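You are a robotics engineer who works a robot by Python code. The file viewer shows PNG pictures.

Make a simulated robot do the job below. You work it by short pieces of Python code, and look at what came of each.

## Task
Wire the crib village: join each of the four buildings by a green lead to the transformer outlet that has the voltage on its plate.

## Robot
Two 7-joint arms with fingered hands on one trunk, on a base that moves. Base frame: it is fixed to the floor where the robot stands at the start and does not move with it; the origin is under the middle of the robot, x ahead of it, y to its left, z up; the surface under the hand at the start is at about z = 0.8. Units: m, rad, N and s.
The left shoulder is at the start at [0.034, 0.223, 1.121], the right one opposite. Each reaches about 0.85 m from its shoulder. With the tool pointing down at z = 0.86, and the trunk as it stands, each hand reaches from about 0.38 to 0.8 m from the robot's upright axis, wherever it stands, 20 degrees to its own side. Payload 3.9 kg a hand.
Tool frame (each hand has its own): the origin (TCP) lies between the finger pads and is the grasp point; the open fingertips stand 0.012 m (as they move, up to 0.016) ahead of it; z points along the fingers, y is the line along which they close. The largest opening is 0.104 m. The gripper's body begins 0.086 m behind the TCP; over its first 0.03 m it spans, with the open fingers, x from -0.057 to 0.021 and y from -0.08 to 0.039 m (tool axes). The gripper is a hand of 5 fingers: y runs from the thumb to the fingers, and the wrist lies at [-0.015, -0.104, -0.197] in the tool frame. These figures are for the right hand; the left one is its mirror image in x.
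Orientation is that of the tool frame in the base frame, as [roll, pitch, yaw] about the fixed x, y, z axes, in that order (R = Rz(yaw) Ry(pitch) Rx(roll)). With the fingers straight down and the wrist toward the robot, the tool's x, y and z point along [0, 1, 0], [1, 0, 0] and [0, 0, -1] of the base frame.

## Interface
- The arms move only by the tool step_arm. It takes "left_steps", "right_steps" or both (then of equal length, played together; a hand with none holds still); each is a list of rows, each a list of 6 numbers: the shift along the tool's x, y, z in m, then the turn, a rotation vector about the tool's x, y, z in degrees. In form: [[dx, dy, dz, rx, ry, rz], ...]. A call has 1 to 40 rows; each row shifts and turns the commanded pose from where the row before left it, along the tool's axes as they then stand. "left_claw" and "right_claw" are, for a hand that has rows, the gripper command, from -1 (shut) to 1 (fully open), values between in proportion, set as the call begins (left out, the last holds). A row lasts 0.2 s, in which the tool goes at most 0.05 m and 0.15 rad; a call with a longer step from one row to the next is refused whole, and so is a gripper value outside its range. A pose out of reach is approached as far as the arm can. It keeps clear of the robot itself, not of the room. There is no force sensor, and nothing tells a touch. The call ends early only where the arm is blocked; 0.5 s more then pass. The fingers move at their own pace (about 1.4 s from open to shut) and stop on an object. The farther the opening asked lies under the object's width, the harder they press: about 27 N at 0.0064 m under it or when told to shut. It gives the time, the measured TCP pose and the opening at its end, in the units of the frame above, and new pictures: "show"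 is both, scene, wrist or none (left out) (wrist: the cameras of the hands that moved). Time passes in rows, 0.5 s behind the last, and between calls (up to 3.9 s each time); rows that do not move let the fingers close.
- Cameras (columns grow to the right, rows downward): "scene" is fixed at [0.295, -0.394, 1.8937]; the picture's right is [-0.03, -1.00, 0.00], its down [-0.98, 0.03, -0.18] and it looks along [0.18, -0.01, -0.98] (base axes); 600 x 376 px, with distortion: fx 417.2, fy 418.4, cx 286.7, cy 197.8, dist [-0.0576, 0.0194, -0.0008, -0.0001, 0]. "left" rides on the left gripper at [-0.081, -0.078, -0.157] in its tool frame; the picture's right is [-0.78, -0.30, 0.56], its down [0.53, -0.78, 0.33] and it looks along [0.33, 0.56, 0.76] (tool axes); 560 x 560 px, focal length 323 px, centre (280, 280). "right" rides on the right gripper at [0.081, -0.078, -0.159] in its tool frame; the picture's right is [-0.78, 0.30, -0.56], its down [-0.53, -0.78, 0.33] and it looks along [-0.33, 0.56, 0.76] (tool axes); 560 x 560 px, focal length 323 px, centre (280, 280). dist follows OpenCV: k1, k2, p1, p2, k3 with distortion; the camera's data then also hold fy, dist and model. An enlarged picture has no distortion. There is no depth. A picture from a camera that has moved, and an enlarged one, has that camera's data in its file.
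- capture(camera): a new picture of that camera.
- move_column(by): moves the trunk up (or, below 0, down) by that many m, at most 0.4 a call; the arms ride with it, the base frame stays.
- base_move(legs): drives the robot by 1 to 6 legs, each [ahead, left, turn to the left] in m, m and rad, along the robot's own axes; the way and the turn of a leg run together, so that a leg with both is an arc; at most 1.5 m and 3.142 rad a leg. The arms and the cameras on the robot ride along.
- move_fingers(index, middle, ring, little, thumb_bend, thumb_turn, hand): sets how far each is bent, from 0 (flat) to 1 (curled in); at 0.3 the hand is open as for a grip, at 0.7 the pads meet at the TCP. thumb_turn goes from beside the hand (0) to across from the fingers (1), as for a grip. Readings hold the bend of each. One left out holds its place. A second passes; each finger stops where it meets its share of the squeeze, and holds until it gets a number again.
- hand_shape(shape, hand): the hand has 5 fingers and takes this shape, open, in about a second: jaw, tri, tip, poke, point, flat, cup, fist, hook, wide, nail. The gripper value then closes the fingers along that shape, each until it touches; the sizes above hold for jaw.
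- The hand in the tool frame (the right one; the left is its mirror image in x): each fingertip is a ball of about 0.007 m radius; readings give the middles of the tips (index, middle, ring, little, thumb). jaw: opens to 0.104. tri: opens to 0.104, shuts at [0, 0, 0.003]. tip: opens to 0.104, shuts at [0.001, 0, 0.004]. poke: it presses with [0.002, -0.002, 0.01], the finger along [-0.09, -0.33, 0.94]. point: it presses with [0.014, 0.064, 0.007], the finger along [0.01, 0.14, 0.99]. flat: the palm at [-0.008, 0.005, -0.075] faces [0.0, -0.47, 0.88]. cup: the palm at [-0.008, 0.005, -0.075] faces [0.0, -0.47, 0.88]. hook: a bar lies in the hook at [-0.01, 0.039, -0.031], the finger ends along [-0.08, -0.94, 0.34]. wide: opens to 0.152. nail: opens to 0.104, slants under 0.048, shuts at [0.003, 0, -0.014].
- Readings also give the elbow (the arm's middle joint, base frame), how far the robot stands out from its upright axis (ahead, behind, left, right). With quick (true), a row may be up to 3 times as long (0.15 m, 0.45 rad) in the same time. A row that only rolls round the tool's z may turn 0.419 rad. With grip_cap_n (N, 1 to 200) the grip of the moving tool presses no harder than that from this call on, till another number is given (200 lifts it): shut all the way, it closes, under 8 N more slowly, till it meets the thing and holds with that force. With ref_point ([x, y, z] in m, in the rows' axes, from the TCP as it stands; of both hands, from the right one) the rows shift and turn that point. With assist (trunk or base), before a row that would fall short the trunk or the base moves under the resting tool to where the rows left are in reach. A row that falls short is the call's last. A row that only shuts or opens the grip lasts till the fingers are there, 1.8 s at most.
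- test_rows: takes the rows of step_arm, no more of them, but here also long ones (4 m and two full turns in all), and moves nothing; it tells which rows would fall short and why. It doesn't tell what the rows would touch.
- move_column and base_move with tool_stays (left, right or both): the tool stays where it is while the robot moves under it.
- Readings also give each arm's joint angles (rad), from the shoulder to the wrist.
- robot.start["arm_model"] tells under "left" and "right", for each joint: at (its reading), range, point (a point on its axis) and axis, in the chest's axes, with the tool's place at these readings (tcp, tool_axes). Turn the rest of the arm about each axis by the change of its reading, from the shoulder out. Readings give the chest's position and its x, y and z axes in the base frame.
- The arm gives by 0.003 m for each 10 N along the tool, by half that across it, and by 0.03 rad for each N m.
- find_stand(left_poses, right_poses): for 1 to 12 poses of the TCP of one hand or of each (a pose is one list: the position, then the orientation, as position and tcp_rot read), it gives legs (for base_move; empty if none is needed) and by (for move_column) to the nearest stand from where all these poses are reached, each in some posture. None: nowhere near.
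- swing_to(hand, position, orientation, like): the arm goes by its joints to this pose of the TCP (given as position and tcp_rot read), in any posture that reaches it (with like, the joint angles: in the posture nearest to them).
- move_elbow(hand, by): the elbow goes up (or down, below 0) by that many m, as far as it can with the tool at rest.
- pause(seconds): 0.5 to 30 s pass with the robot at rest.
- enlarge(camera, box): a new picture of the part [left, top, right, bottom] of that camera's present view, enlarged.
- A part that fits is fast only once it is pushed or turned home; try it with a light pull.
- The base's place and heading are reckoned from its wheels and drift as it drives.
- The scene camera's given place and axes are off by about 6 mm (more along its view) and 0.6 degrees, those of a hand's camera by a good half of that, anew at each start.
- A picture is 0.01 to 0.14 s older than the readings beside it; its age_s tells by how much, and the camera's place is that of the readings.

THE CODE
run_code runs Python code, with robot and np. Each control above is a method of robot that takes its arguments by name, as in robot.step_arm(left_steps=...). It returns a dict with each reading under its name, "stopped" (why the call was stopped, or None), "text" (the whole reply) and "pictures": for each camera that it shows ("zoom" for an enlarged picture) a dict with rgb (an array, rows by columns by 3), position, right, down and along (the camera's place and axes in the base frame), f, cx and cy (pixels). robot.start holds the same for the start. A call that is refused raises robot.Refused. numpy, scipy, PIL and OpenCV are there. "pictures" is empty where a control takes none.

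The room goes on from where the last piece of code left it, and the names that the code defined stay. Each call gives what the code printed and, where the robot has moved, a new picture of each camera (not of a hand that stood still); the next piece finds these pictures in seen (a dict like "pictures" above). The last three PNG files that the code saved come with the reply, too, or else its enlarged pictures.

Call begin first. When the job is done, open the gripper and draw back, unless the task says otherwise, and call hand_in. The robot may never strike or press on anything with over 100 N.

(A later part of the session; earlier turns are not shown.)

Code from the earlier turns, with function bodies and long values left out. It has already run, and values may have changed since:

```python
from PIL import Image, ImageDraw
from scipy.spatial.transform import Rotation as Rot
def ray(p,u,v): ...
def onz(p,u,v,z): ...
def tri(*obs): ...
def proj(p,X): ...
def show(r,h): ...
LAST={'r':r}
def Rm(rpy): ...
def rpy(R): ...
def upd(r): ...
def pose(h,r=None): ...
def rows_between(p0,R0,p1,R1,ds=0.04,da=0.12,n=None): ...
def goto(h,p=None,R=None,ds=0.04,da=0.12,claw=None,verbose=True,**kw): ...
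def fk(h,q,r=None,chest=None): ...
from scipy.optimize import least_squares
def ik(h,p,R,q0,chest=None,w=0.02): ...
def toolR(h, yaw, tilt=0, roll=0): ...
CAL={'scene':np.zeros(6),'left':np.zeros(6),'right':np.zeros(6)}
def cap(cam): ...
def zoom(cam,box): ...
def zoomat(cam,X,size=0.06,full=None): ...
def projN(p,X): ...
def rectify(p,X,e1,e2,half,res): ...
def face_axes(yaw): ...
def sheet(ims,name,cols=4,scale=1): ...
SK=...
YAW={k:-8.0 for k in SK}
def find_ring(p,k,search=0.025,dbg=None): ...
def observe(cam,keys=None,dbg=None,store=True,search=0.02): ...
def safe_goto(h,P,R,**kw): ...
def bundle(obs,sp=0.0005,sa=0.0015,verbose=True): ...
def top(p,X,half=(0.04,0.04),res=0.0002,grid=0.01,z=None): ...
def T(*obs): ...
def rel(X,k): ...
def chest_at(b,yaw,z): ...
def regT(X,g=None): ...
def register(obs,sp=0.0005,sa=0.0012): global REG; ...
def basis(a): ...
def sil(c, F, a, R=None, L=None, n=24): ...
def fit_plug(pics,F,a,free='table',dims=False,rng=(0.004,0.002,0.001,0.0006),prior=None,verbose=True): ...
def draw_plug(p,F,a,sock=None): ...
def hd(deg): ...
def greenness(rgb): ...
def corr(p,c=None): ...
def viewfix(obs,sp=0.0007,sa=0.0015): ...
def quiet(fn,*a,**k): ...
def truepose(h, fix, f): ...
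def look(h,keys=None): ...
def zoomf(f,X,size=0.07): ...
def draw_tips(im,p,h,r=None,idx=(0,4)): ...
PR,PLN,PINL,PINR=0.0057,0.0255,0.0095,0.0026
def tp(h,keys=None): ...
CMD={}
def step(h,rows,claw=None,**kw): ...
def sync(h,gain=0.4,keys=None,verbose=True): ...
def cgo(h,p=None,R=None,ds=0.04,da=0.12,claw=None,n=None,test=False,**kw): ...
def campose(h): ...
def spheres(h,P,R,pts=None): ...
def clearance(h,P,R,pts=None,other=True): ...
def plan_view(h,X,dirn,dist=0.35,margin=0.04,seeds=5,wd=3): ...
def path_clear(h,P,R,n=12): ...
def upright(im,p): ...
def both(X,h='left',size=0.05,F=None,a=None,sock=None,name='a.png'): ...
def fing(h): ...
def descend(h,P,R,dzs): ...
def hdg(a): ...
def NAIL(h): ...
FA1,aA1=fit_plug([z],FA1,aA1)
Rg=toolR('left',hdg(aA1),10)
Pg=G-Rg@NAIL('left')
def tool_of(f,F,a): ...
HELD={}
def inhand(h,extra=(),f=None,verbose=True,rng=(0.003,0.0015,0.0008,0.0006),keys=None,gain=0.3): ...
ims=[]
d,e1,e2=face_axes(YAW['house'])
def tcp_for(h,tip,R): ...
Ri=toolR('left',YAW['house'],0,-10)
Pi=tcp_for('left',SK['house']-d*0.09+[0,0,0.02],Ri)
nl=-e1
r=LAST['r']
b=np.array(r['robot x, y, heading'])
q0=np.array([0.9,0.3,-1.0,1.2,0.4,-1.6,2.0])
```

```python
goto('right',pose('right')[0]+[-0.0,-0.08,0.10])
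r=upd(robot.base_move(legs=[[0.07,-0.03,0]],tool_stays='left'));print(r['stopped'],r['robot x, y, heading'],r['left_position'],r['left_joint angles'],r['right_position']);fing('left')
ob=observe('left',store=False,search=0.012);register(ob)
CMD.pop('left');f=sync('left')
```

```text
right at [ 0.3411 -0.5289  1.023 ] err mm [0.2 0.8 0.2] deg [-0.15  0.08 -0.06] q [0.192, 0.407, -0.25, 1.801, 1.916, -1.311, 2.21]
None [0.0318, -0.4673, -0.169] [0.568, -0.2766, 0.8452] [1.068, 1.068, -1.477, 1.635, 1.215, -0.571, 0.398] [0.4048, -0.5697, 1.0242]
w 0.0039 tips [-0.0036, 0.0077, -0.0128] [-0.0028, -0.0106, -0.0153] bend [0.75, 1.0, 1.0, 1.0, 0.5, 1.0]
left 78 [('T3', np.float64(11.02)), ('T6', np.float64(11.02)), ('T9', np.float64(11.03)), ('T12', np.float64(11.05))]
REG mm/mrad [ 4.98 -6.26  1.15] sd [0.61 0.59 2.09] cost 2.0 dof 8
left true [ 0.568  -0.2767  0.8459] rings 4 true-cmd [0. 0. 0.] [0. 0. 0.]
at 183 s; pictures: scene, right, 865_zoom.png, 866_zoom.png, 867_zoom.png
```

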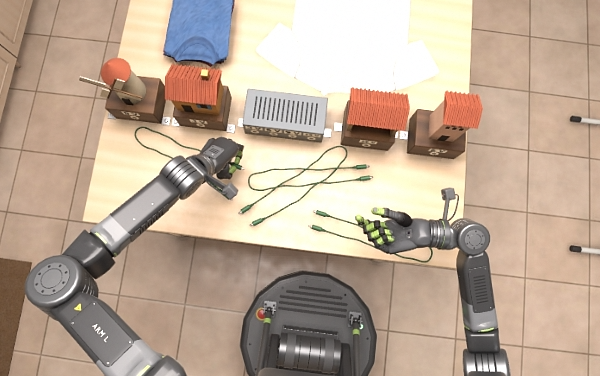

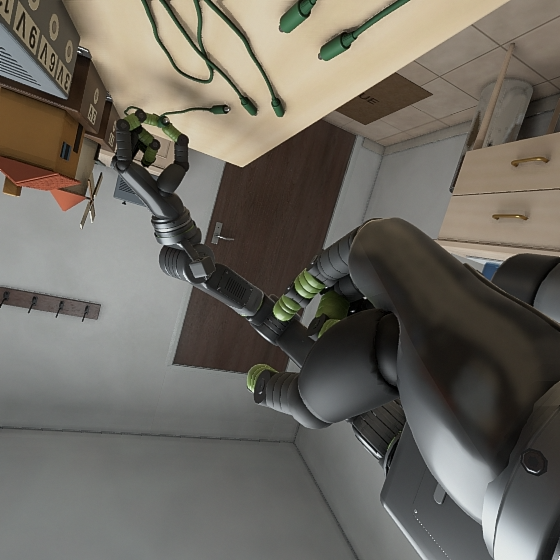

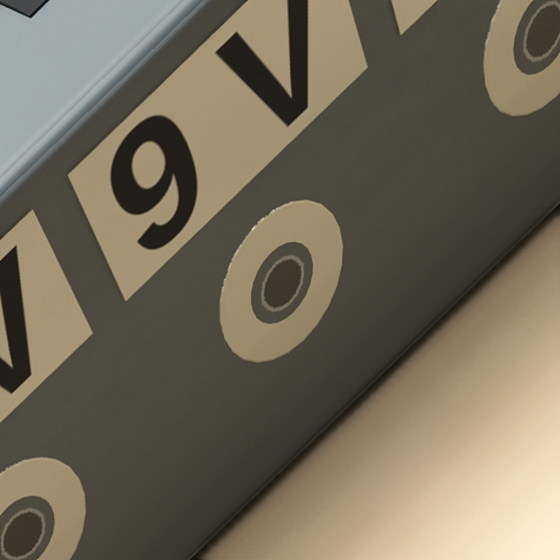

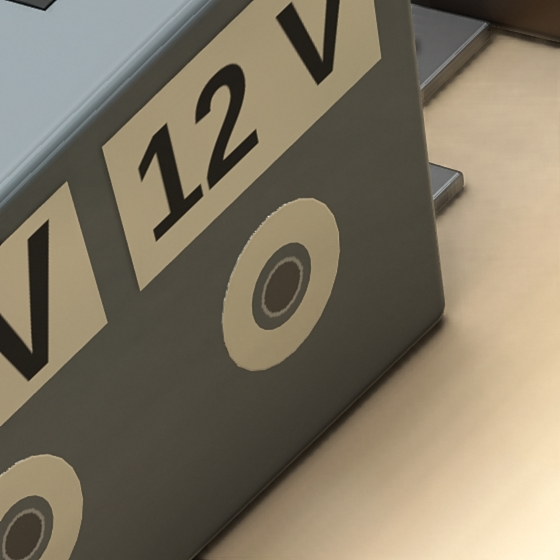

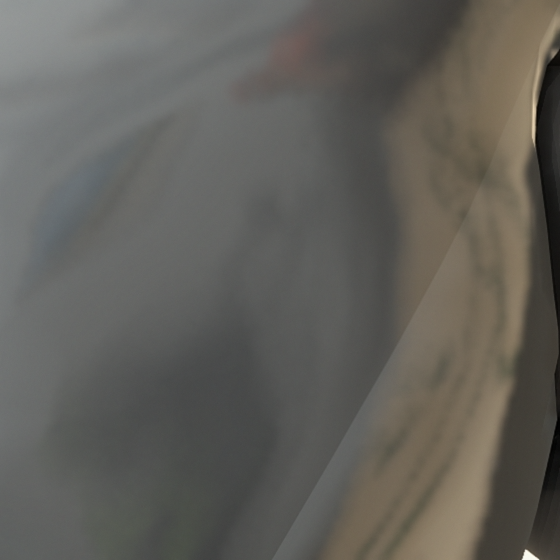

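```python
d,e1,e2=face_axes(YAW['house']);nl=-e1
Ri=toolR('left',YAW['house'],0,10)
Pi=tcp_for('left',SK['house']-d*0.11+[0,0,0.01],Ri)
print(robot.test_rows(left_steps=rows_between(*CMD['left'],Pi,Ri)+rows_between(Pi,Ri,tcp_for('left',SK['house']+d*0.01,Ri),Ri))['text'])
cgo('left',Pi,Ri,da=0.1,test=True);f=sync('left');fing('left');print(LAST['r']['left_joint angles'])
Pv,Rv,qv=plan_view('right',SK['house']-d*0.02,-d*0.13-nl*0.97+np.array([0,0,0.2]),0.38,margin=0.03,wd=6)
print(path_clear('right',Pv,Rv))
print(robot.test_rows(right_steps=rows_between(*pose('right'),Pv,Rv))['text'])
z=zoomf(f,f['P']+f['R']@HELD['left'][0],0.06);Image.fromarray(z['rgb']).save('a.png')
```

```text
every row is in reach
left fingertips at the last pose, as now bent (base frame): [[0.675, -0.174, 0.832], [0.659, -0.189, 0.876], [0.643, -0.189, 0.881], [0.631, -0.189, 0.886], [0.671, -0.192, 0.831]]
left true [ 0.553  -0.1623  0.8291] rings 2 true-cmd [ 0.7 -3.3  0.6] [0.13 0.13 0.07]
w 0.004 tips [-0.0036, 0.0077, -0.0128] [-0.0028, -0.0106, -0.0153] bend [0.75, 1.0, 1.0, 1.0, 0.5, 1.0]
[0.86, 0.742, -1.192, 1.501, 0.429, -1.932, 2.208]
view cost 0.001 q [ 0.56  0.02 -0.71  1.18  1.58 -1.16  2.07] P [ 0.4859 -0.36    0.9083] cam [ 0.5569 -0.5404  0.9065] dir [-0.29 -0.94  0.2 ] dist 0.38 clear 0.030
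0.02998527913505039
every row is in reach
right fingertips at the last pose, as now bent (base frame): [[0.481, -0.348, 0.888], [0.472, -0.405, 0.898], [0.455, -0.412, 0.904], [0.444, -0.418, 0.907], [0.493, -0.365, 0.93]]
at 188 s; pictures: scene, left, a.png
```

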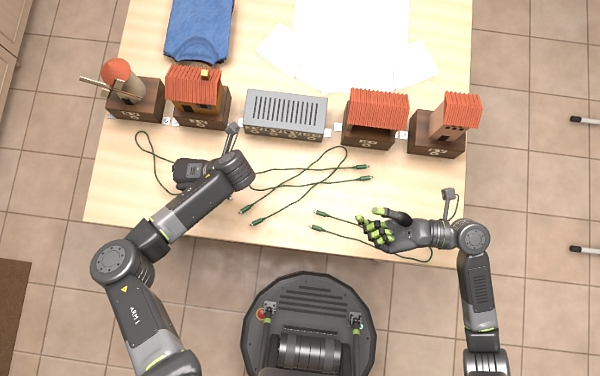

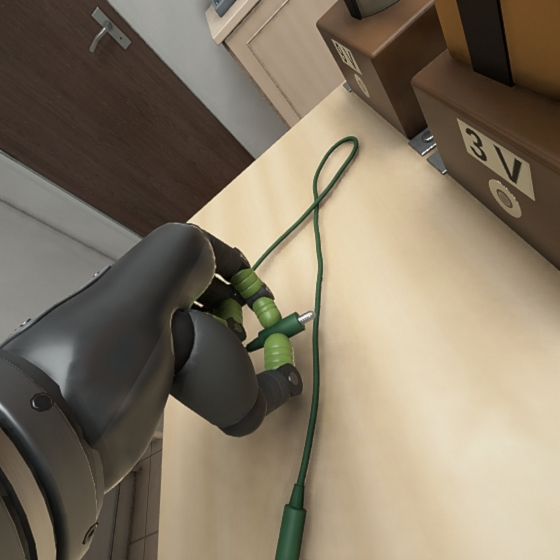

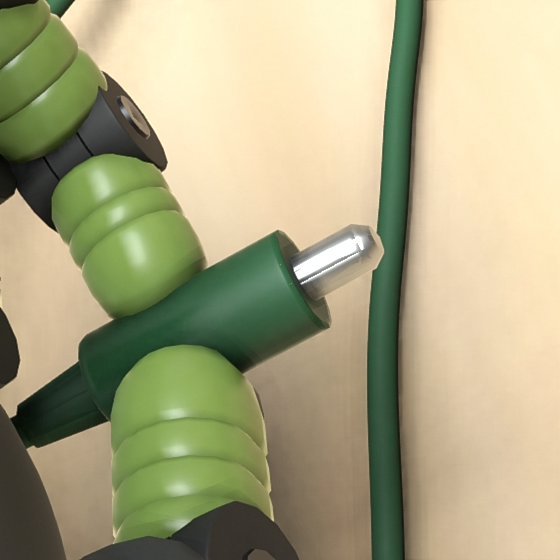

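```python
goto('right',Pv-nl*0.04+[0,0,0.0],Rv);print(LAST['r']['right_elbow'])
fr,ob=look('right');print([o['k'] for o in ob],fr['fix']*1000)
F,a,ps,f=inhand('left',[fr],rng=(0.004,0.002,0.001,0.0006))
z=zoomf(fr,F+[0.02,0,0.07],0.3)
sheet([draw_plug(ps[0],F,a),upright(draw_plug(ps[1],F,a),ps[1]),upright(z['rgb'],z)],'a.png',3)
```

```text
right at [ 0.48   -0.3995  0.9073] err mm [ 0.7 -0.1 -1. ] deg [ 0.19 -0.03  0.21] q [0.531, 0.094, -0.672, 1.244, 1.609, -1.204, 2.063]
[0.1786, -0.7346, 0.9527]
[] [0. 0. 0. 0. 0. 0.]
plug F [ 0.5693 -0.166   0.8379] heading -4.4 pitch -12.0 n [26, 30] med res 0.71 
   in tool: F [-17.6  -0.9  -8.7] mid [ -2.9  -1.6 -11.9] tilt 12.4 yaw 2.8
at 189 s; pictures: scene, right, a.png
```

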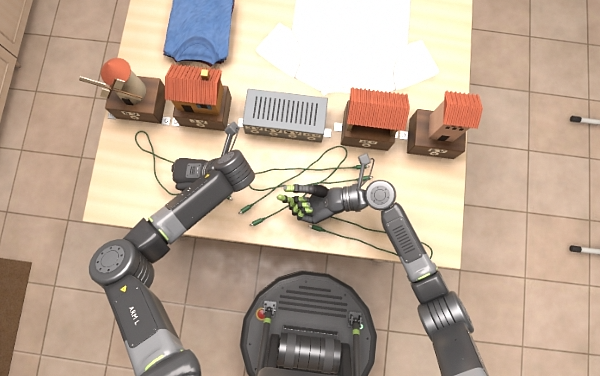

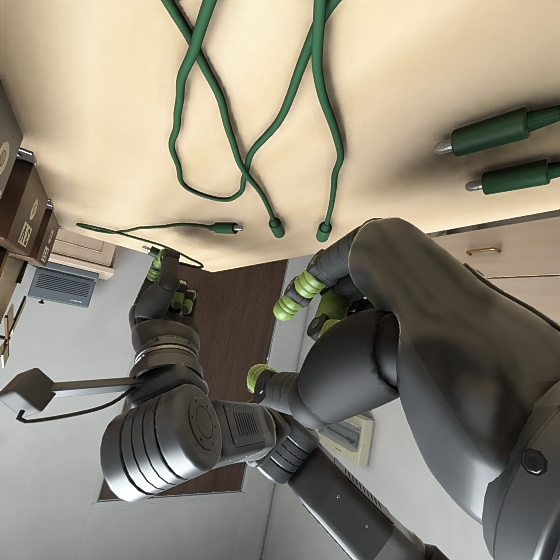

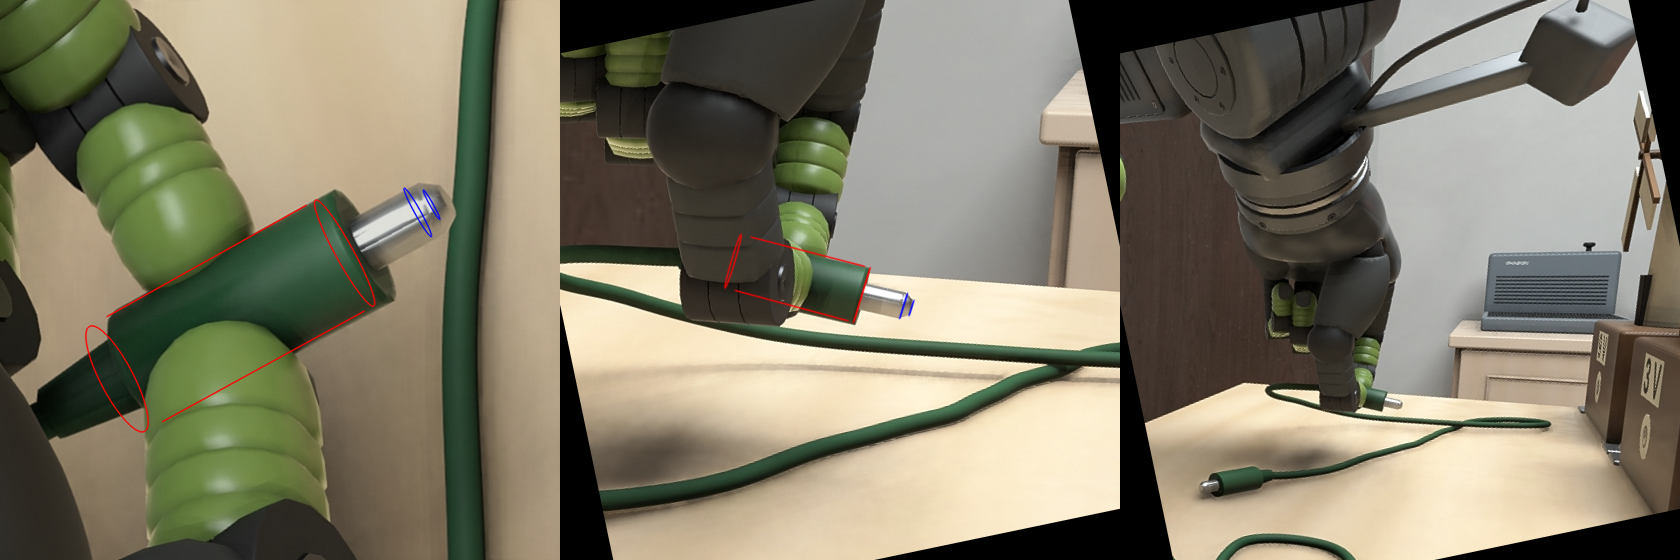

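```python
def look(h,keys=None,search=0.016):
    ob=quiet(observe,h,keys,store=False,search=search);fix=viewfix(ob,sp=0.001,sa=0.002);f=cap(h);f['fix']=fix;f['ob']=ob
    return f,ob
def alignR(h,dirn,roll):
    at=HELD[h][1];R=toolR(h,hdg(dirn),np.degrees(np.arcsin(at[2])),roll);a=R@at
    v=np.cross(a,dirn);return Rot.from_rotvec(v/max(np.linalg.norm(v),1e-9)*np.arcsin(np.linalg.norm(v))).as_matrix()@R
def srel(X,k):
    d,e1,e2=face_axes(YAW[k]);v=X-SK[k];return np.array([v@d,-v@e1,v[2]])*1000
def measure(h,k,name='a.png',rng=(0.003,0.0015,0.0008,0.0006),gain=0.3,wide=True):
    o='left' if h=='right' else 'right'
    fo,ob=look(o);F,a,ps,f=inhand(h,[fo],rng=rng,gain=gain)
    d,e1,e2=face_axes(YAW[k])
    print('rings own',[x['k'] for x in f['ob']],(f['fix']*1000).round(1),'other',[x['k'] for x in ob],(fo['fix']*1000).round(1))
    print('TIP rel socket (depth,left,up) mm',srel(F+a*PINL,k).round(1),'yaw err %.1f pitch %.1f'%(hdg(a)-YAW[k],np.degrees(np.arcsin(a[2]))),'true-cmd',((f['P']-CMD[h][0])*1000).round(1))
    if name:
        ims=[draw_plug(ps[0],F,a,k),upright(draw_plug(ps[1],F,a,k),ps[1])]
        if wide:
            z=zoomf(fo,(F+SK[k])/2+[0,0,0.06],0.26);ims.append(upright(draw_plug(z,F,a,k),z))
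        sheet(ims,name,3)
    return F,a,f,fo
Ri=alignR('left',d,10)
cgo('left',tcp_for('left',SK['house']-d*0.075,Ri),Ri,ds=0.02,test=True)
F,a,f,fo=measure('left','house')
```

```text
plug F [ 0.6047 -0.1708  0.8296] heading -11.9 pitch -0.7 n [34, 28] med res 0.69 
   in tool: F [-19.6  -1.5  -9. ] mid [ -4.9  -1.7 -12.3] tilt 12.7 yaw 0.4
rings own ['house'] [ 1.1  0.3 -0.4 -0.2  0.9  0.2] other ['house'] [-0.6 -0.7 -0.6  1.1 -1.4  0.5]
TIP rel socket (depth,left,up) mm [-73.9  -0.5  -0.2] yaw err -2.4 pitch -0.7 true-cmd [-0.4  0.7 -0.5]
at 190 s; pictures: scene, left, a.png
```

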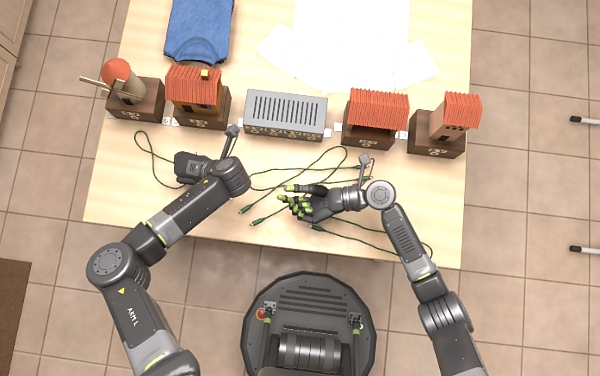

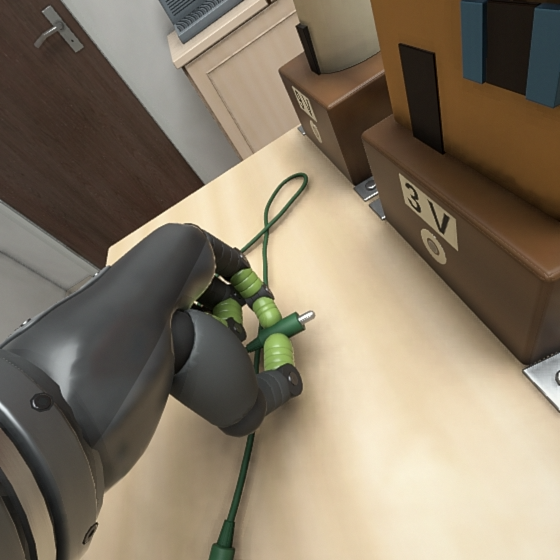

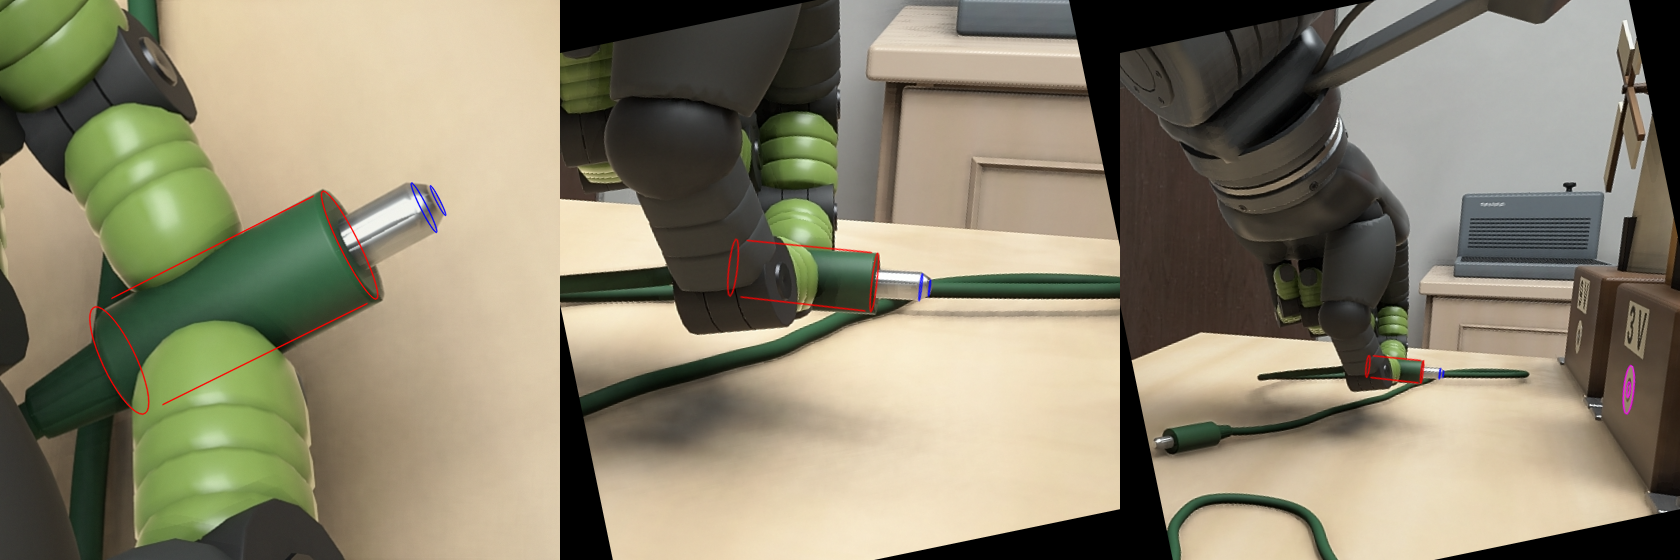

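```python
BIAS={'left':f['fix'].copy(),'right':fo['fix'].copy()}
def viewfix(obs,sp=0.0007,sa=0.0015,b=None):
    b=np.zeros(6) if b is None else b
    if not obs: return b.copy()
    def f(x):
        res=[]
        for o in obs:
            c=corr(o['p'],CAL[o['p']['cam']]+x);X=SK[o['k']]
            res+=list((projN(c,X)-o['uv'])/c['f']*np.linalg.norm(X-c['position'])/0.0001)
        return np.r_[res,(x-b)/([sp]*3+[sa]*3)]
    return least_squares(f,b,x_scale=0.001,loss='soft_l1',f_scale=2).x
def look(h,keys=None,search=0.016):
    ob=quiet(observe,h,keys,store=False,search=search);fix=viewfix(ob,0.001,0.002,BIAS[h]);f=cap(h);f['fix']=fix;f['ob']=ob
    if ob: BIAS[h]=0.5*BIAS[h]+0.5*fix
    return f,ob
def sil(c,F,a,R=None,L=None,n=24):
    R=R or PR;L=L or PLN
    w=c['position']-F;wa=w@a;wp=w-wa*a;D=np.linalg.norm(wp);u=wp/D;v=np.cross(a,u);al=np.arccos(R/D)
    P=[];N=[]
    ts=np.r_[np.linspace(0.001,0.009,14),np.linspace(0.0105,0.019,3),np.linspace(0.021,L-0.0015,7)]
    for s in (1,-1):
        nn=np.cos(al)*u+s*np.sin(al)*v
        for t in ts: P.append(F-a*t+R*nn);N.append(nn)
    for ph in np.r_[np.linspace(-75,-35,6),np.linspace(35,75,6)]:
        nn=np.cos(np.radians(ph))*u*(-1 if wa>0 else 1)+np.sin(np.radians(ph))*v;P.append(F+R*nn);N.append(a)
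    for ph in np.r_[np.linspace(-65,-45,3),np.linspace(45,65,3)]:
        nn=np.cos(np.radians(ph))*u*(1 if wa+L>0 else -1)+np.sin(np.radians(ph))*v;P.append(F-a*L+(R-0.0003)*nn);N.append(-a)
    for s in (1,-1):
        nn=np.cos(al)*u+s*np.sin(al)*v
        for t in np.linspace(0.002,0.008,6): P.append(F-a*(L+t)+(0.0040-t/0.009*0.0014)*nn);N.append(nn)
    return np.array(P),np.array(N)
for gap in (0.06,0.012):
    cgo('left',tcp_for('left',SK['house']-d*gap,Ri),Ri,ds=0.012,test=True)
    F,a,f,fo=measure('left','house',name='a%d.png'%(gap*1000))
```

```text
plug F [ 0.6182 -0.1718  0.8296] heading -10.1 pitch 0.6 n [60, 34] med res 0.66 
   in tool: F [-18.8  -0.6 -10.6] mid [ -4.1  -1.3 -13.6] tilt 11.7 yaw 2.4
rings own ['house'] [ 0.7  0.4 -0.3 -0.2  0.5  0.2] other ['house'] [-0.6 -0.7 -0.6  1.1 -1.4  0.5]
TIP rel socket (depth,left,up) mm [-60.4   1.   -0. ] yaw err -0.7 pitch 0.6 true-cmd [ 0.5 -0.  -1.3]
plug F [ 0.6666 -0.1799  0.828 ] heading -10.9 pitch 2.2 n [64, 45] med res 1.01 
   in tool: F [-18.9  -0.7  -9.1] mid [ -4.1  -1.2 -11.8] tilt 10.2 yaw 1.8
rings own [] [ 0.9  0.4 -0.3 -0.2  0.7  0.2] other [] [-0.6 -0.7 -0.6  1.1 -1.4  0.5]
TIP rel socket (depth,left,up) mm [-11.4   0.9  -1.4] yaw err -1.4 pitch 2.2 true-cmd [ 0.3  0.6 -0.1]
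at 193 s; pictures: scene, left, a60.png, a12.png
```

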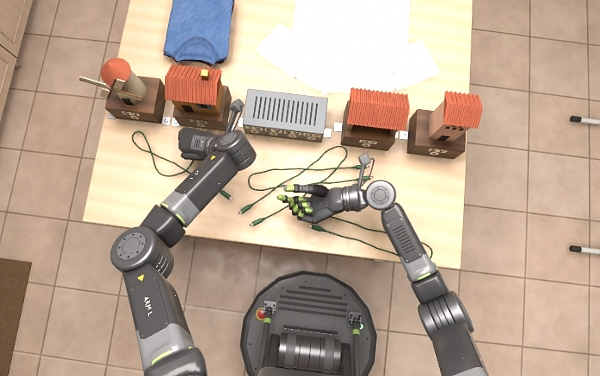

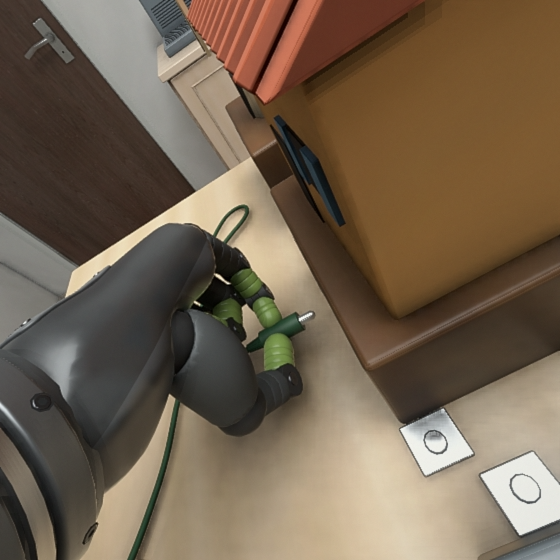

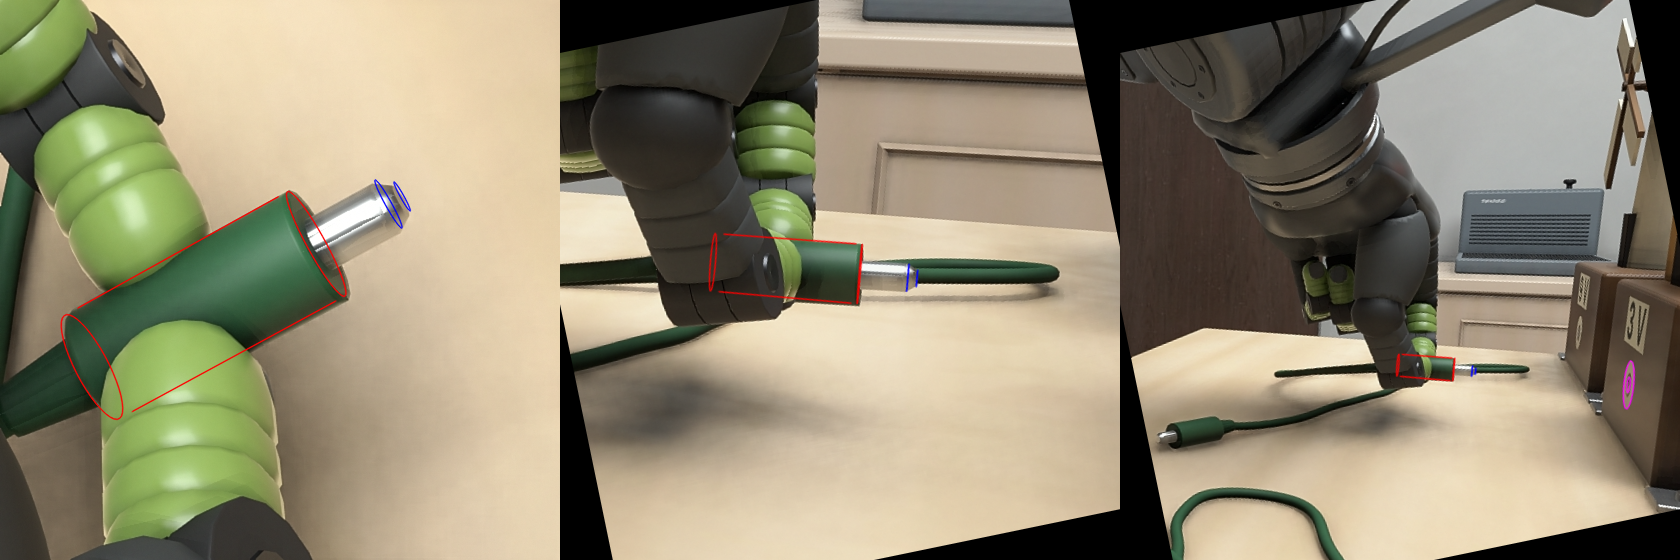

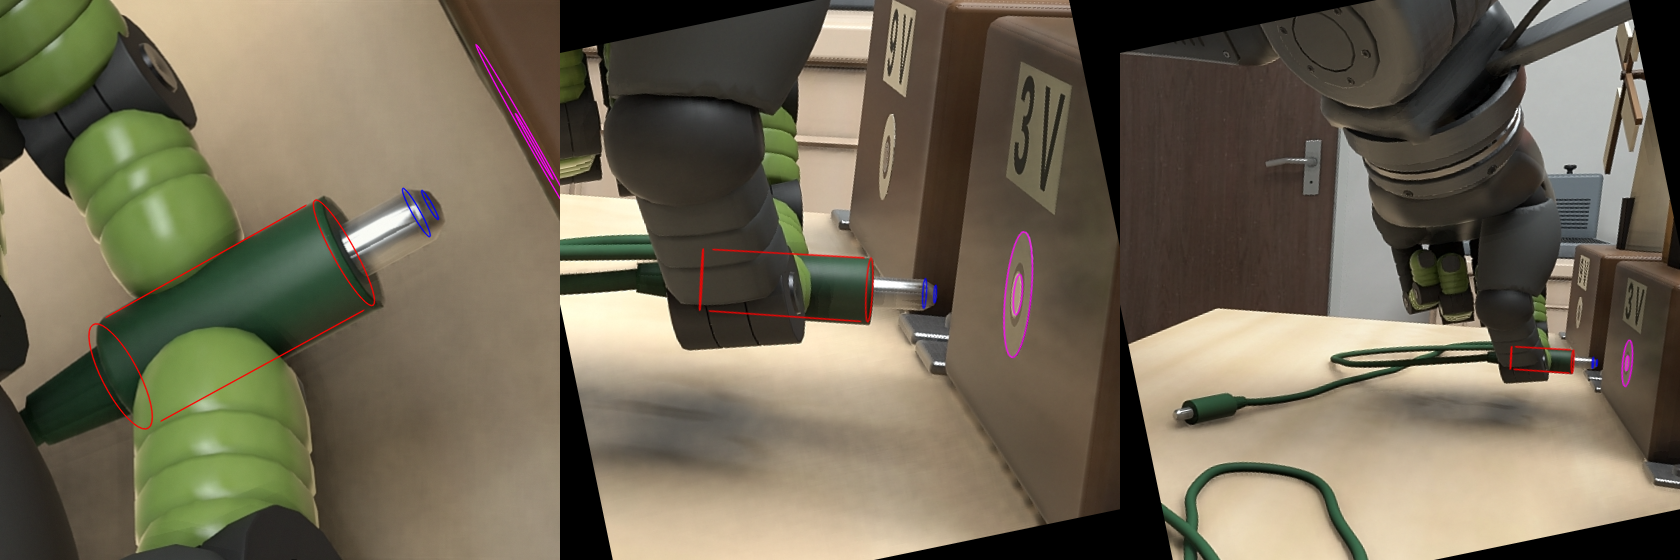

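```python
cgo('left',tcp_for('left',SK['house']-d*0.002,Ri),Ri,ds=0.003)
F,a,f,fo=measure('left','house',name='a.png',rng=(0.002,0.001,0.0006))
```

```text
plug F [ 0.6761 -0.1834  0.8293] heading -11.4 pitch 2.3 n [44, 44] med res 0.70 
   in tool: F [-18.4  -1.6  -9.3] mid [ -3.6  -1.9 -11.9] tilt 9.9 yaw 1.2
rings own [] [ 0.9  0.4 -0.3 -0.2  0.7  0.2] other [] [-0.6 -0.7 -0.6  1.1 -1.4  0.5]
TIP rel socket (depth,left,up) mm [-1.4 -1.1 -0. ] yaw err -2.0 pitch 2.3 true-cmd [ 0.8 -0.3 -0.1]
at 194 s; pictures: scene, left, a.png
```

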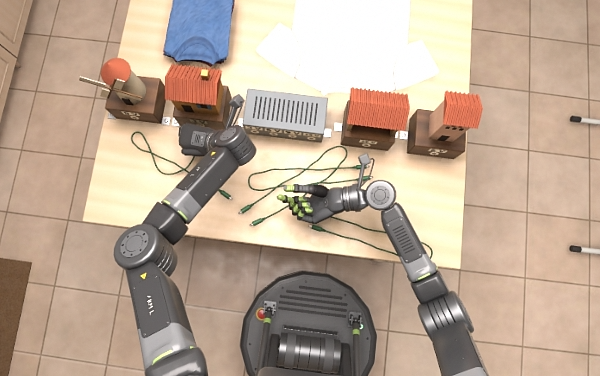

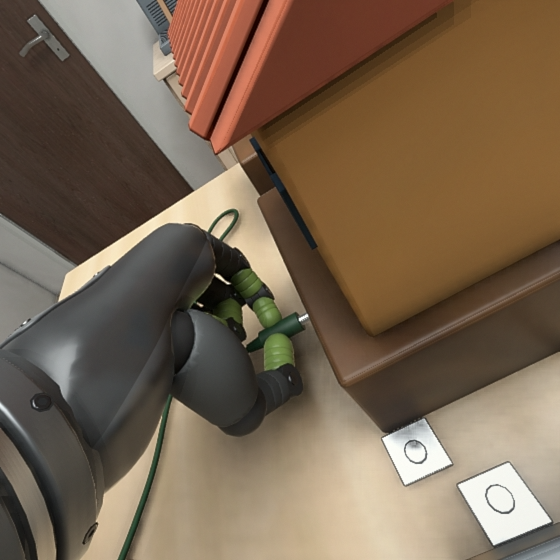

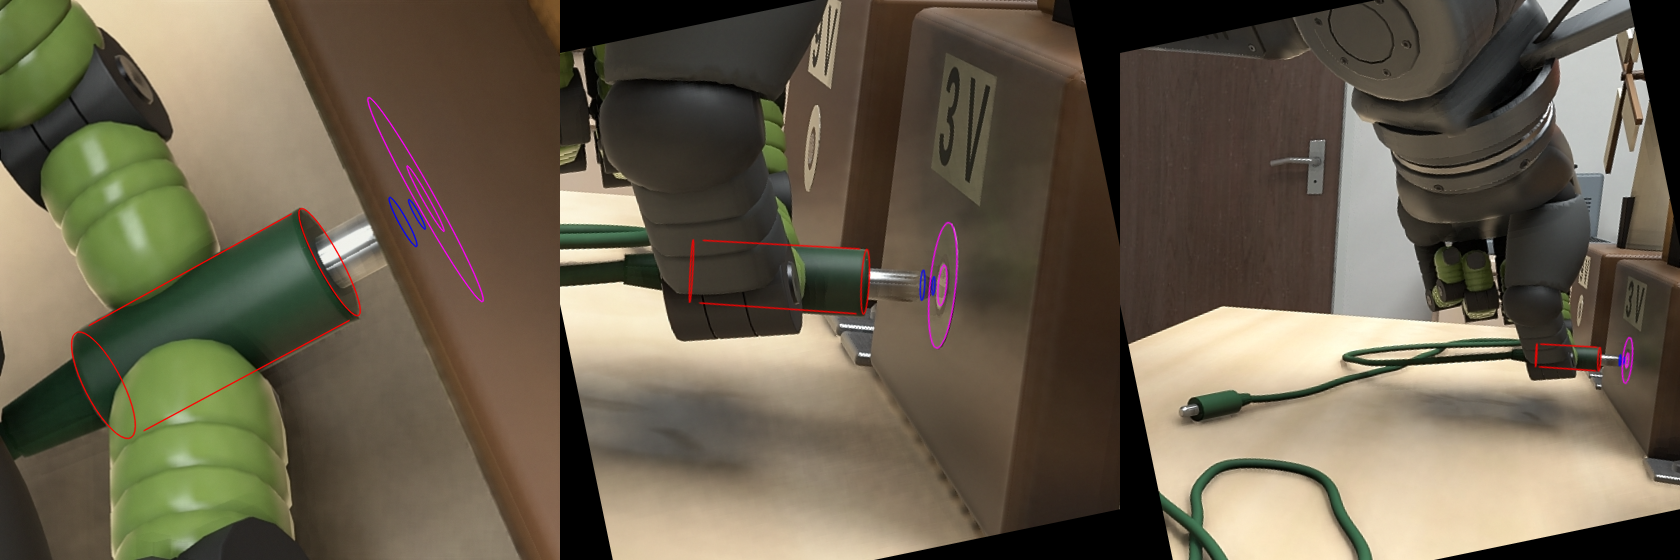

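```python
P0=CMD['left'][0]+nl*0.0006
cgo('left',P0+d*0.006,Ri,n=5);fing('left')
F,a,f,fo=measure('left','house',name='a.png',rng=(0.004,0.002,0.001,0.0006),gain=0)
z=zoomf(fo,SK['house']-d*0.005,0.04);Image.fromarray(upright(z['rgb'],z)).save('b.png')
```

```text
w 0.0039 tips [-0.0036, 0.0077, -0.0128] [-0.0028, -0.0106, -0.0153] bend [0.75, 1.0, 1.0, 1.0, 0.5, 1.0]
plug F [ 0.6801 -0.1846  0.8296] heading -13.5 pitch 5.1 n [39, 39] med res 0.85 
   in tool: F [-17.8  -2.4 -10.6] mid [ -2.9  -2.3 -12.4] tilt 6.8 yaw -0.4
rings own [] [ 0.9  0.4 -0.3 -0.2  0.7  0.2] other [] [-0.6 -0.7 -0.6  1.1 -1.4  0.5]
TIP rel socket (depth,left,up) mm [ 2.6 -2.   0.7] yaw err -4.1 pitch 5.1 true-cmd [-0.3 -0.2 -0.7]
at 195 s; pictures: scene, left, a.png, b.png
```

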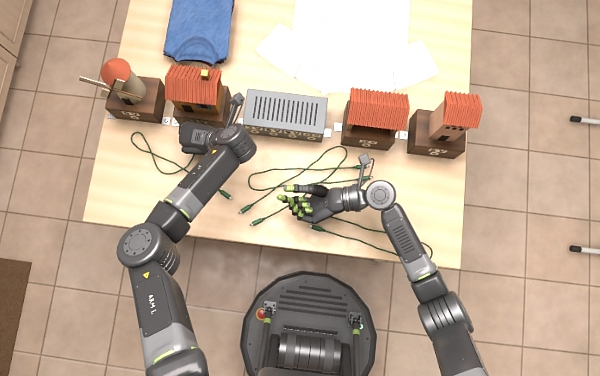

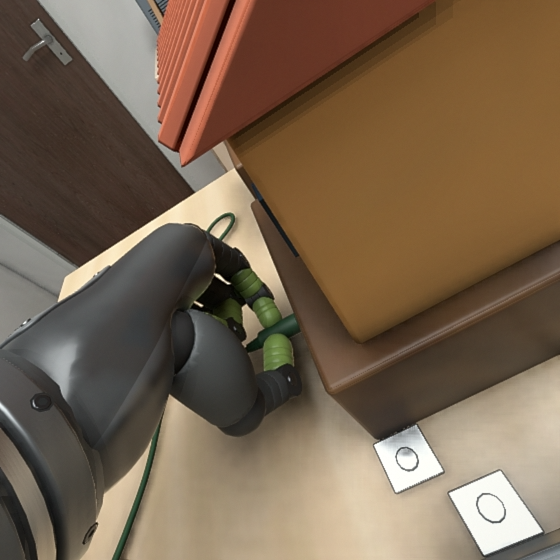

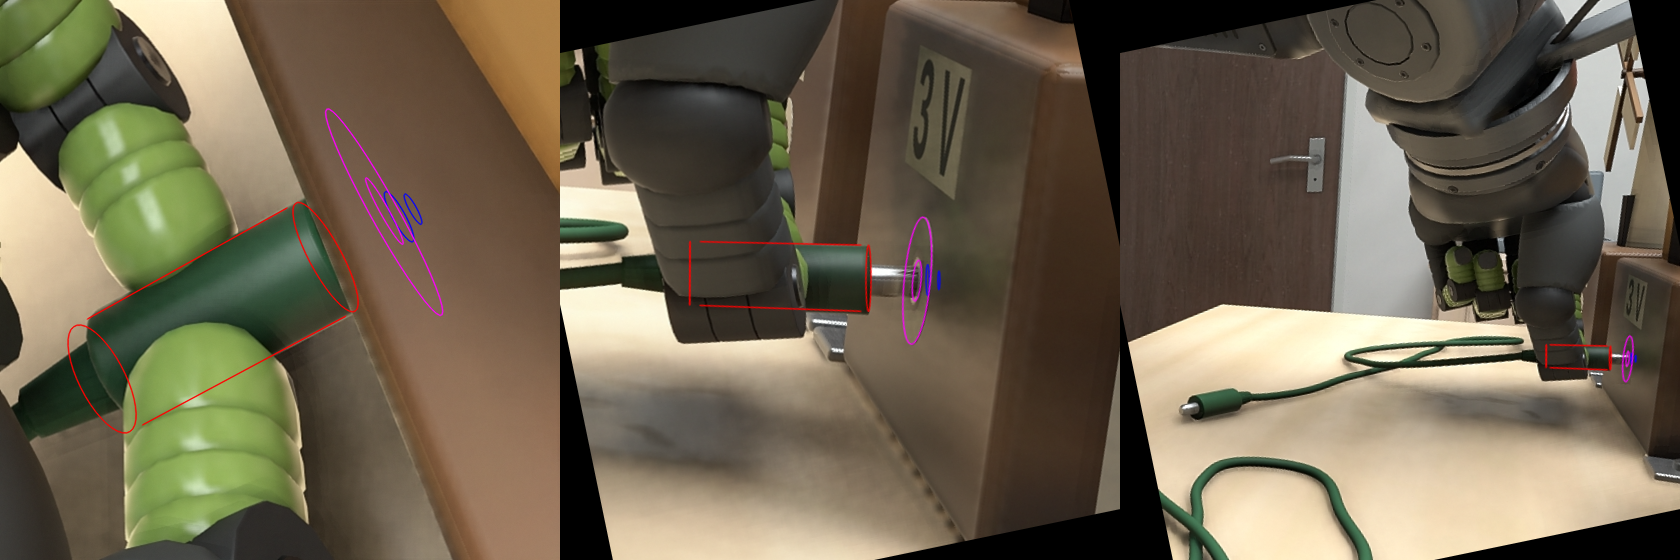

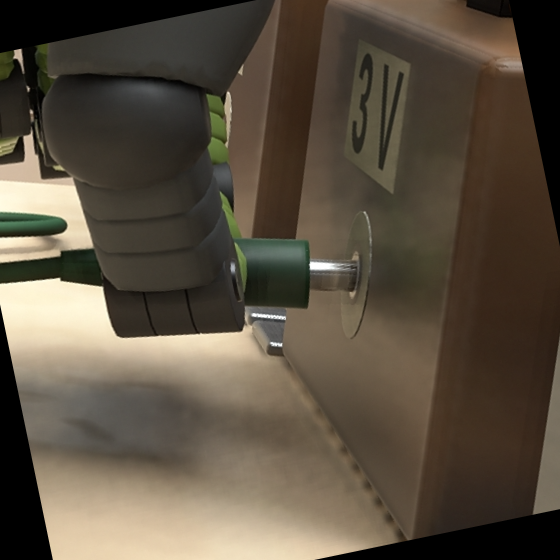

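```python
cgo('left',CMD['left'][0]+d*0.004+[0,0,0.001],Ri,n=4);fing('left')
F,a,f,fo=measure('left','house',name='a.png',rng=(0.004,0.002,0.001,0.0006),gain=0,wide=False)
z=zoomf(fo,SK['house']-d*0.005,0.04);Image.fromarray(upright(z['rgb'],z)).save('b.png')
```

```text
w 0.0038 tips [-0.0036, 0.0077, -0.0128] [-0.0006, -0.0124, -0.0147] bend [0.75, 1.0, 1.0, 1.0, 0.5, 1.0]
plug F [ 0.6808 -0.181   0.8292] heading -17.8 pitch 5.9 n [35, 22] med res 0.78 
   in tool: F [-15.8  -0.9  -9.2] mid [ -0.9   0.3 -10.5] tilt 4.9 yaw -4.5
rings own [] [ 0.9  0.4 -0.3 -0.2  0.7  0.2] other [] [-0.6 -0.7 -0.6  1.1 -1.4  0.5]
TIP rel socket (depth,left,up) mm [2.7 1.  0.5] yaw err -8.4 pitch 5.9 true-cmd [-2.2  1.9 -0.5]
at 197 s; pictures: scene, a.png, b.png
```

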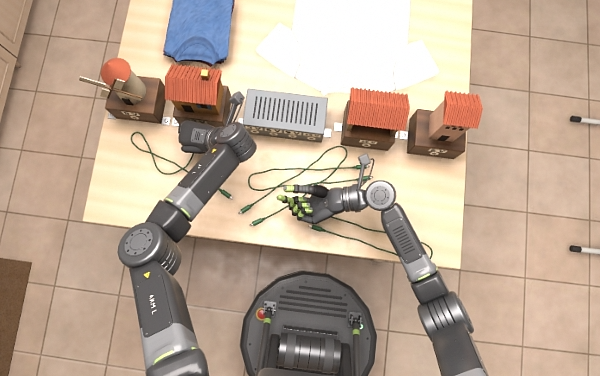

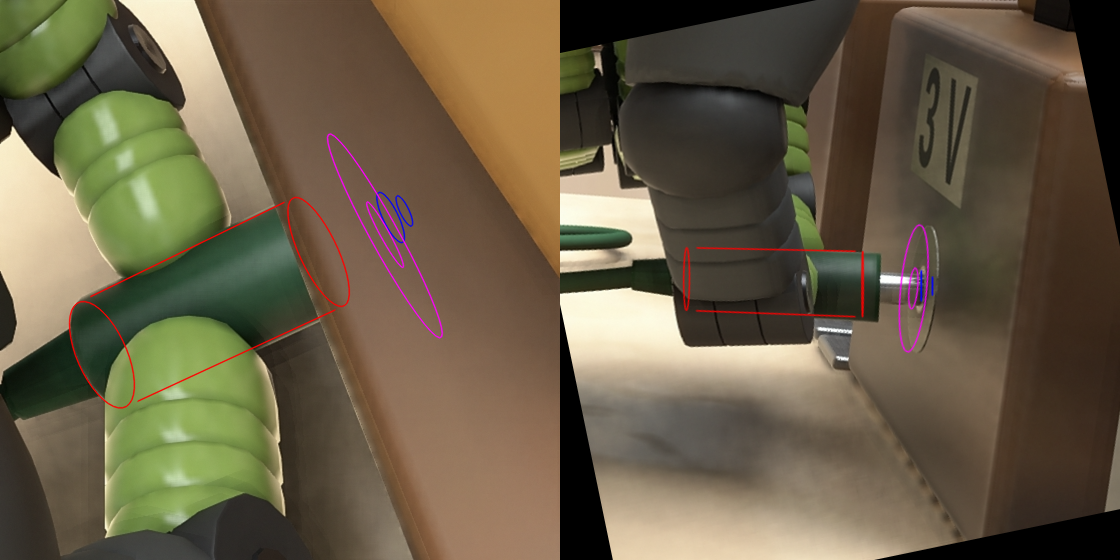

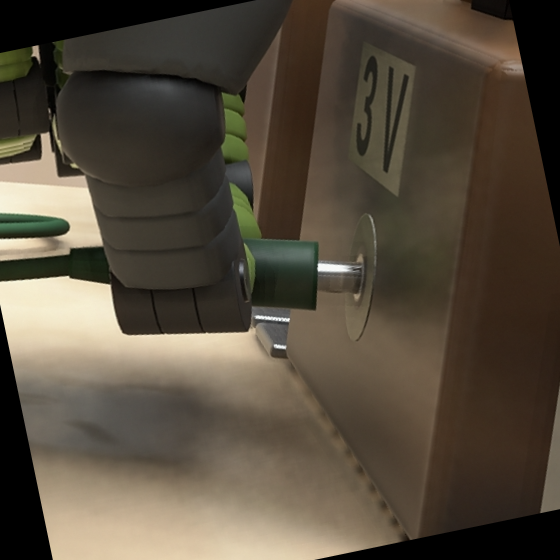

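```python
cgo('left',CMD['left'][0]-d*0.004,Ri,n=3);fing('left')
F,a,f,fo=measure('left','house',name='a.png',rng=(0.004,0.002,0.001,0.0006),gain=0,wide=False)
z=zoomf(fo,SK['house']-d*0.005,0.04);zs=zoomat('scene',SK['house'],0.1)
sheet([upright(z['rgb'],z),zs['rgb']],'b.png',2,1.4)
```

```text
w 0.0034 tips [-0.0036, 0.0077, -0.0128] [-0.0023, -0.0124, -0.0153] bend [0.75, 1.0, 1.0, 1.0, 0.5, 1.0]
plug F [ 0.6823 -0.1818  0.8279] heading -12.9 pitch 1.9 n [37, 37] med res 0.83 
   in tool: F [-18.3  -0.   -7.4] mid [ -3.5   0.  -10. ] tilt 10.0 yaw -0.3
rings own [] [ 0.9  0.4 -0.3 -0.2  0.7  0.2] other [] [-0.6 -0.7 -0.6  1.1 -1.4  0.5]
TIP rel socket (depth,left,up) mm [ 4.4  1.2 -1.5] yaw err -3.5 pitch 1.9 true-cmd [ 0.2  0.  -0.8]
at 197 s; pictures: scene, a.png, b.png
```

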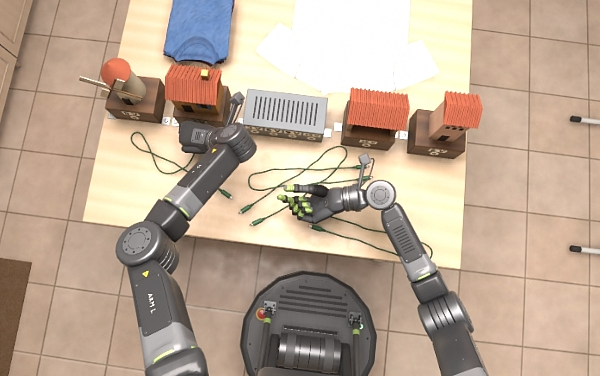

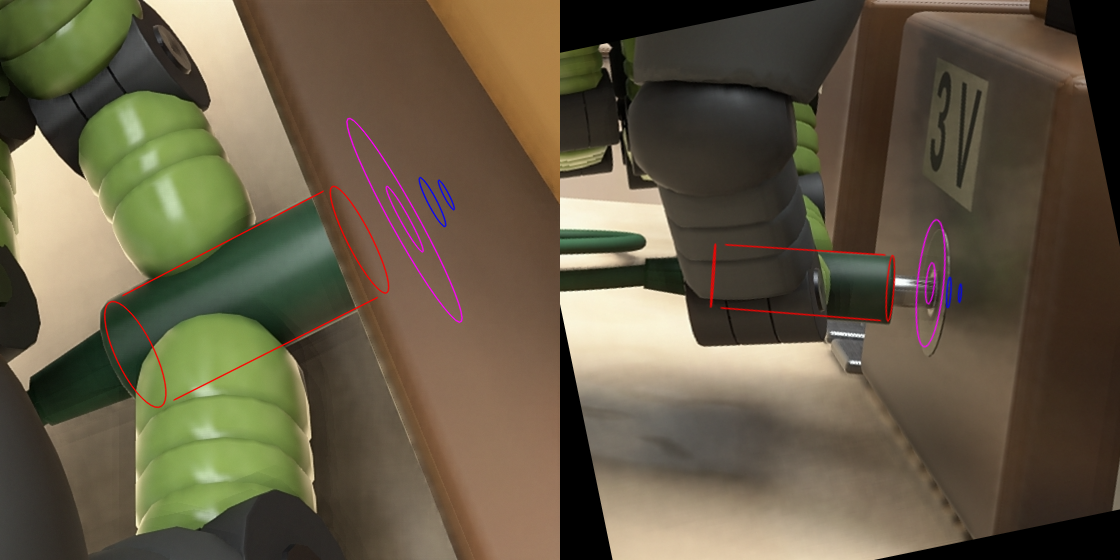

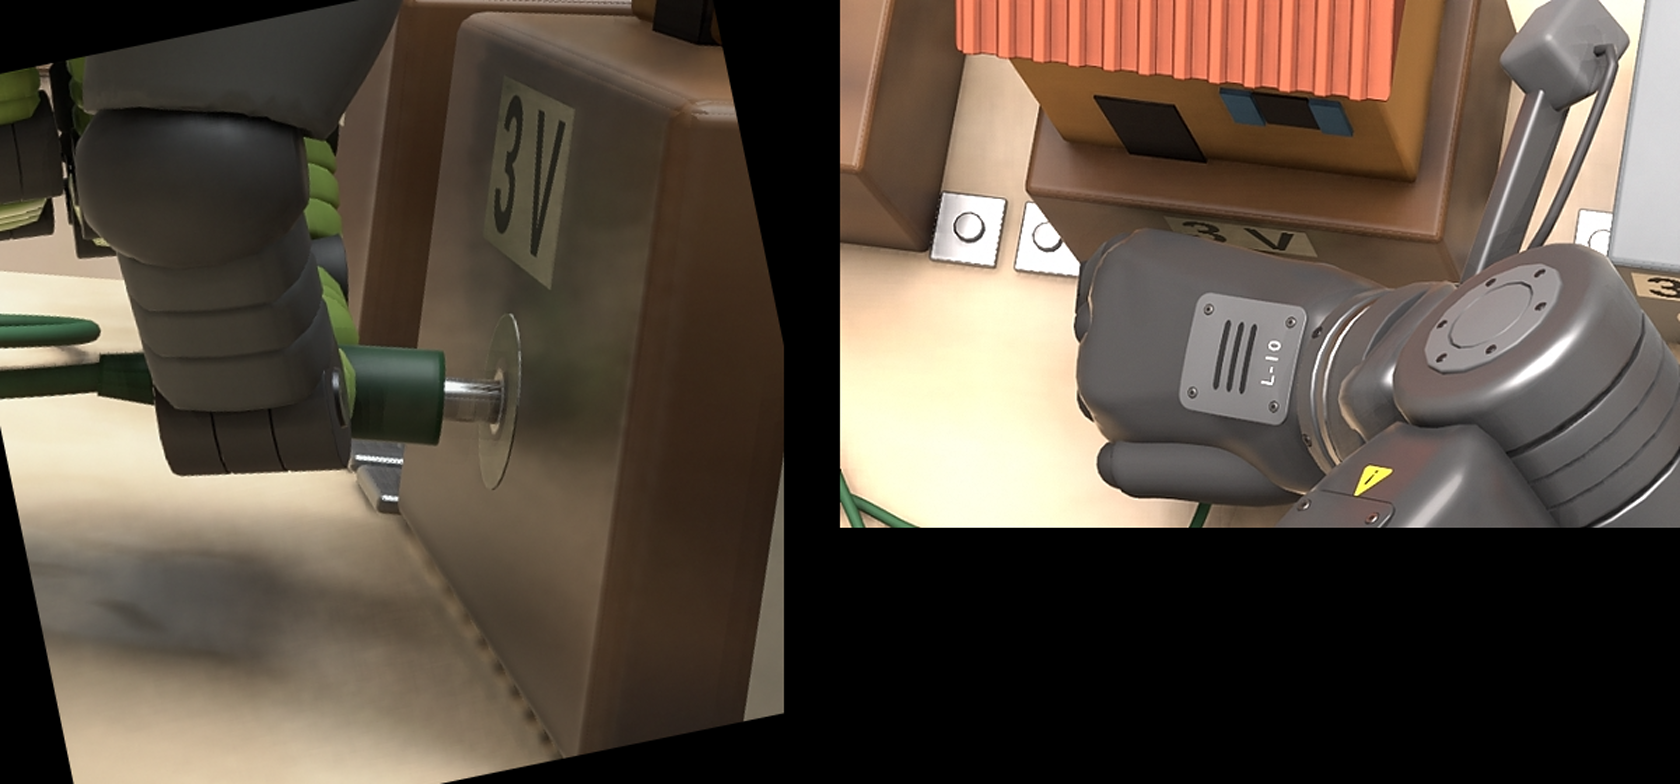

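```python
def direction(h,k,name='a.png',ims=None):
    o='left' if h=='right' else 'right';d,e1,e2=face_axes(YAW[k])
    f=cap(h);f['fix']=BIAS[h].copy();f['P'],f['R']=truepose(h,f['fix'],f);fo=cap(o);fo['fix']=BIAS[o].copy()
    Ft,at=HELD[h];F0=f['P']+f['R']@Ft;a0=f['R']@at;N=[];out=[];Fs=[]
    for g in (f,fo):
        z=zoomf(g,F0-a0*0.006,0.05);c=corr(z);w=F0-c['position'];w/=np.linalg.norm(w)
        pr=lambda F1,a1:[(F1-F0)@w/0.0005,(a1-a0)@w/0.01]
        F,a=fit_plug([z],F0,a0,free='all',rng=(0.004,0.002,0.001,0.0006),prior=pr,verbose=False)
        N.append(np.cross(F-c['position'],a));im=draw_plug(z,F,a);out.append(im if g is f else upright(im,z));Fs.append(F)
    a=np.cross(*N);a/=np.linalg.norm(a);a*=np.sign(a@d)
    ye,pe=hdg(a)-YAW[k],np.degrees(np.arcsin(a[2]))
    print('yaw err %.1f pitch %.1f'%(ye,pe),'front (own)',srel(Fs[0],k).round(1),'front (other)',srel(Fs[1],k).round(1),'true-cmd',(np.array([d,-e1,-e2])@(f['P']-CMD[h][0])*1000).round(1),'inhand',(tool_of(f,Fs[0],a)[0]*1000).round(1))
    if ims is not None: ims+=out
    elif name: sheet(out,name,2)
    return ye,pe,srel(Fs[1],k)[0]
HELD['left']=(np.array([-0.0178,-0.001,-0.0095]),HELD['left'][1])
ims=[];ye,pe,dep=direction('left','house',ims=ims)
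cgo('left',CMD['left'][0]+nl*0.024*np.radians(ye)+np.array([0,0,0.024*np.radians(pe)]),Ri,n=2)
ye,pe,dep=direction('left','house',ims=ims)
sheet(ims,'a.png',2)
```

```text
yaw err -3.4 pitch 2.4 front (own) [-11.6  14.2 -17.4] front (other) [-3.4 12.5 -3.6] true-cmd [ 0.2  0.1 -0.8] inhand [-7.8  9.1  8.3]
yaw err -0.6 pitch 1.7 front (own) [-10.7  10.4 -12.8] front (other) [-2.9 14.1 -4. ] true-cmd [-0.9  0.7 -1.2] inhand [-10.7   6.9   4.3]
at 198 s; pictures: scene, a.png
```

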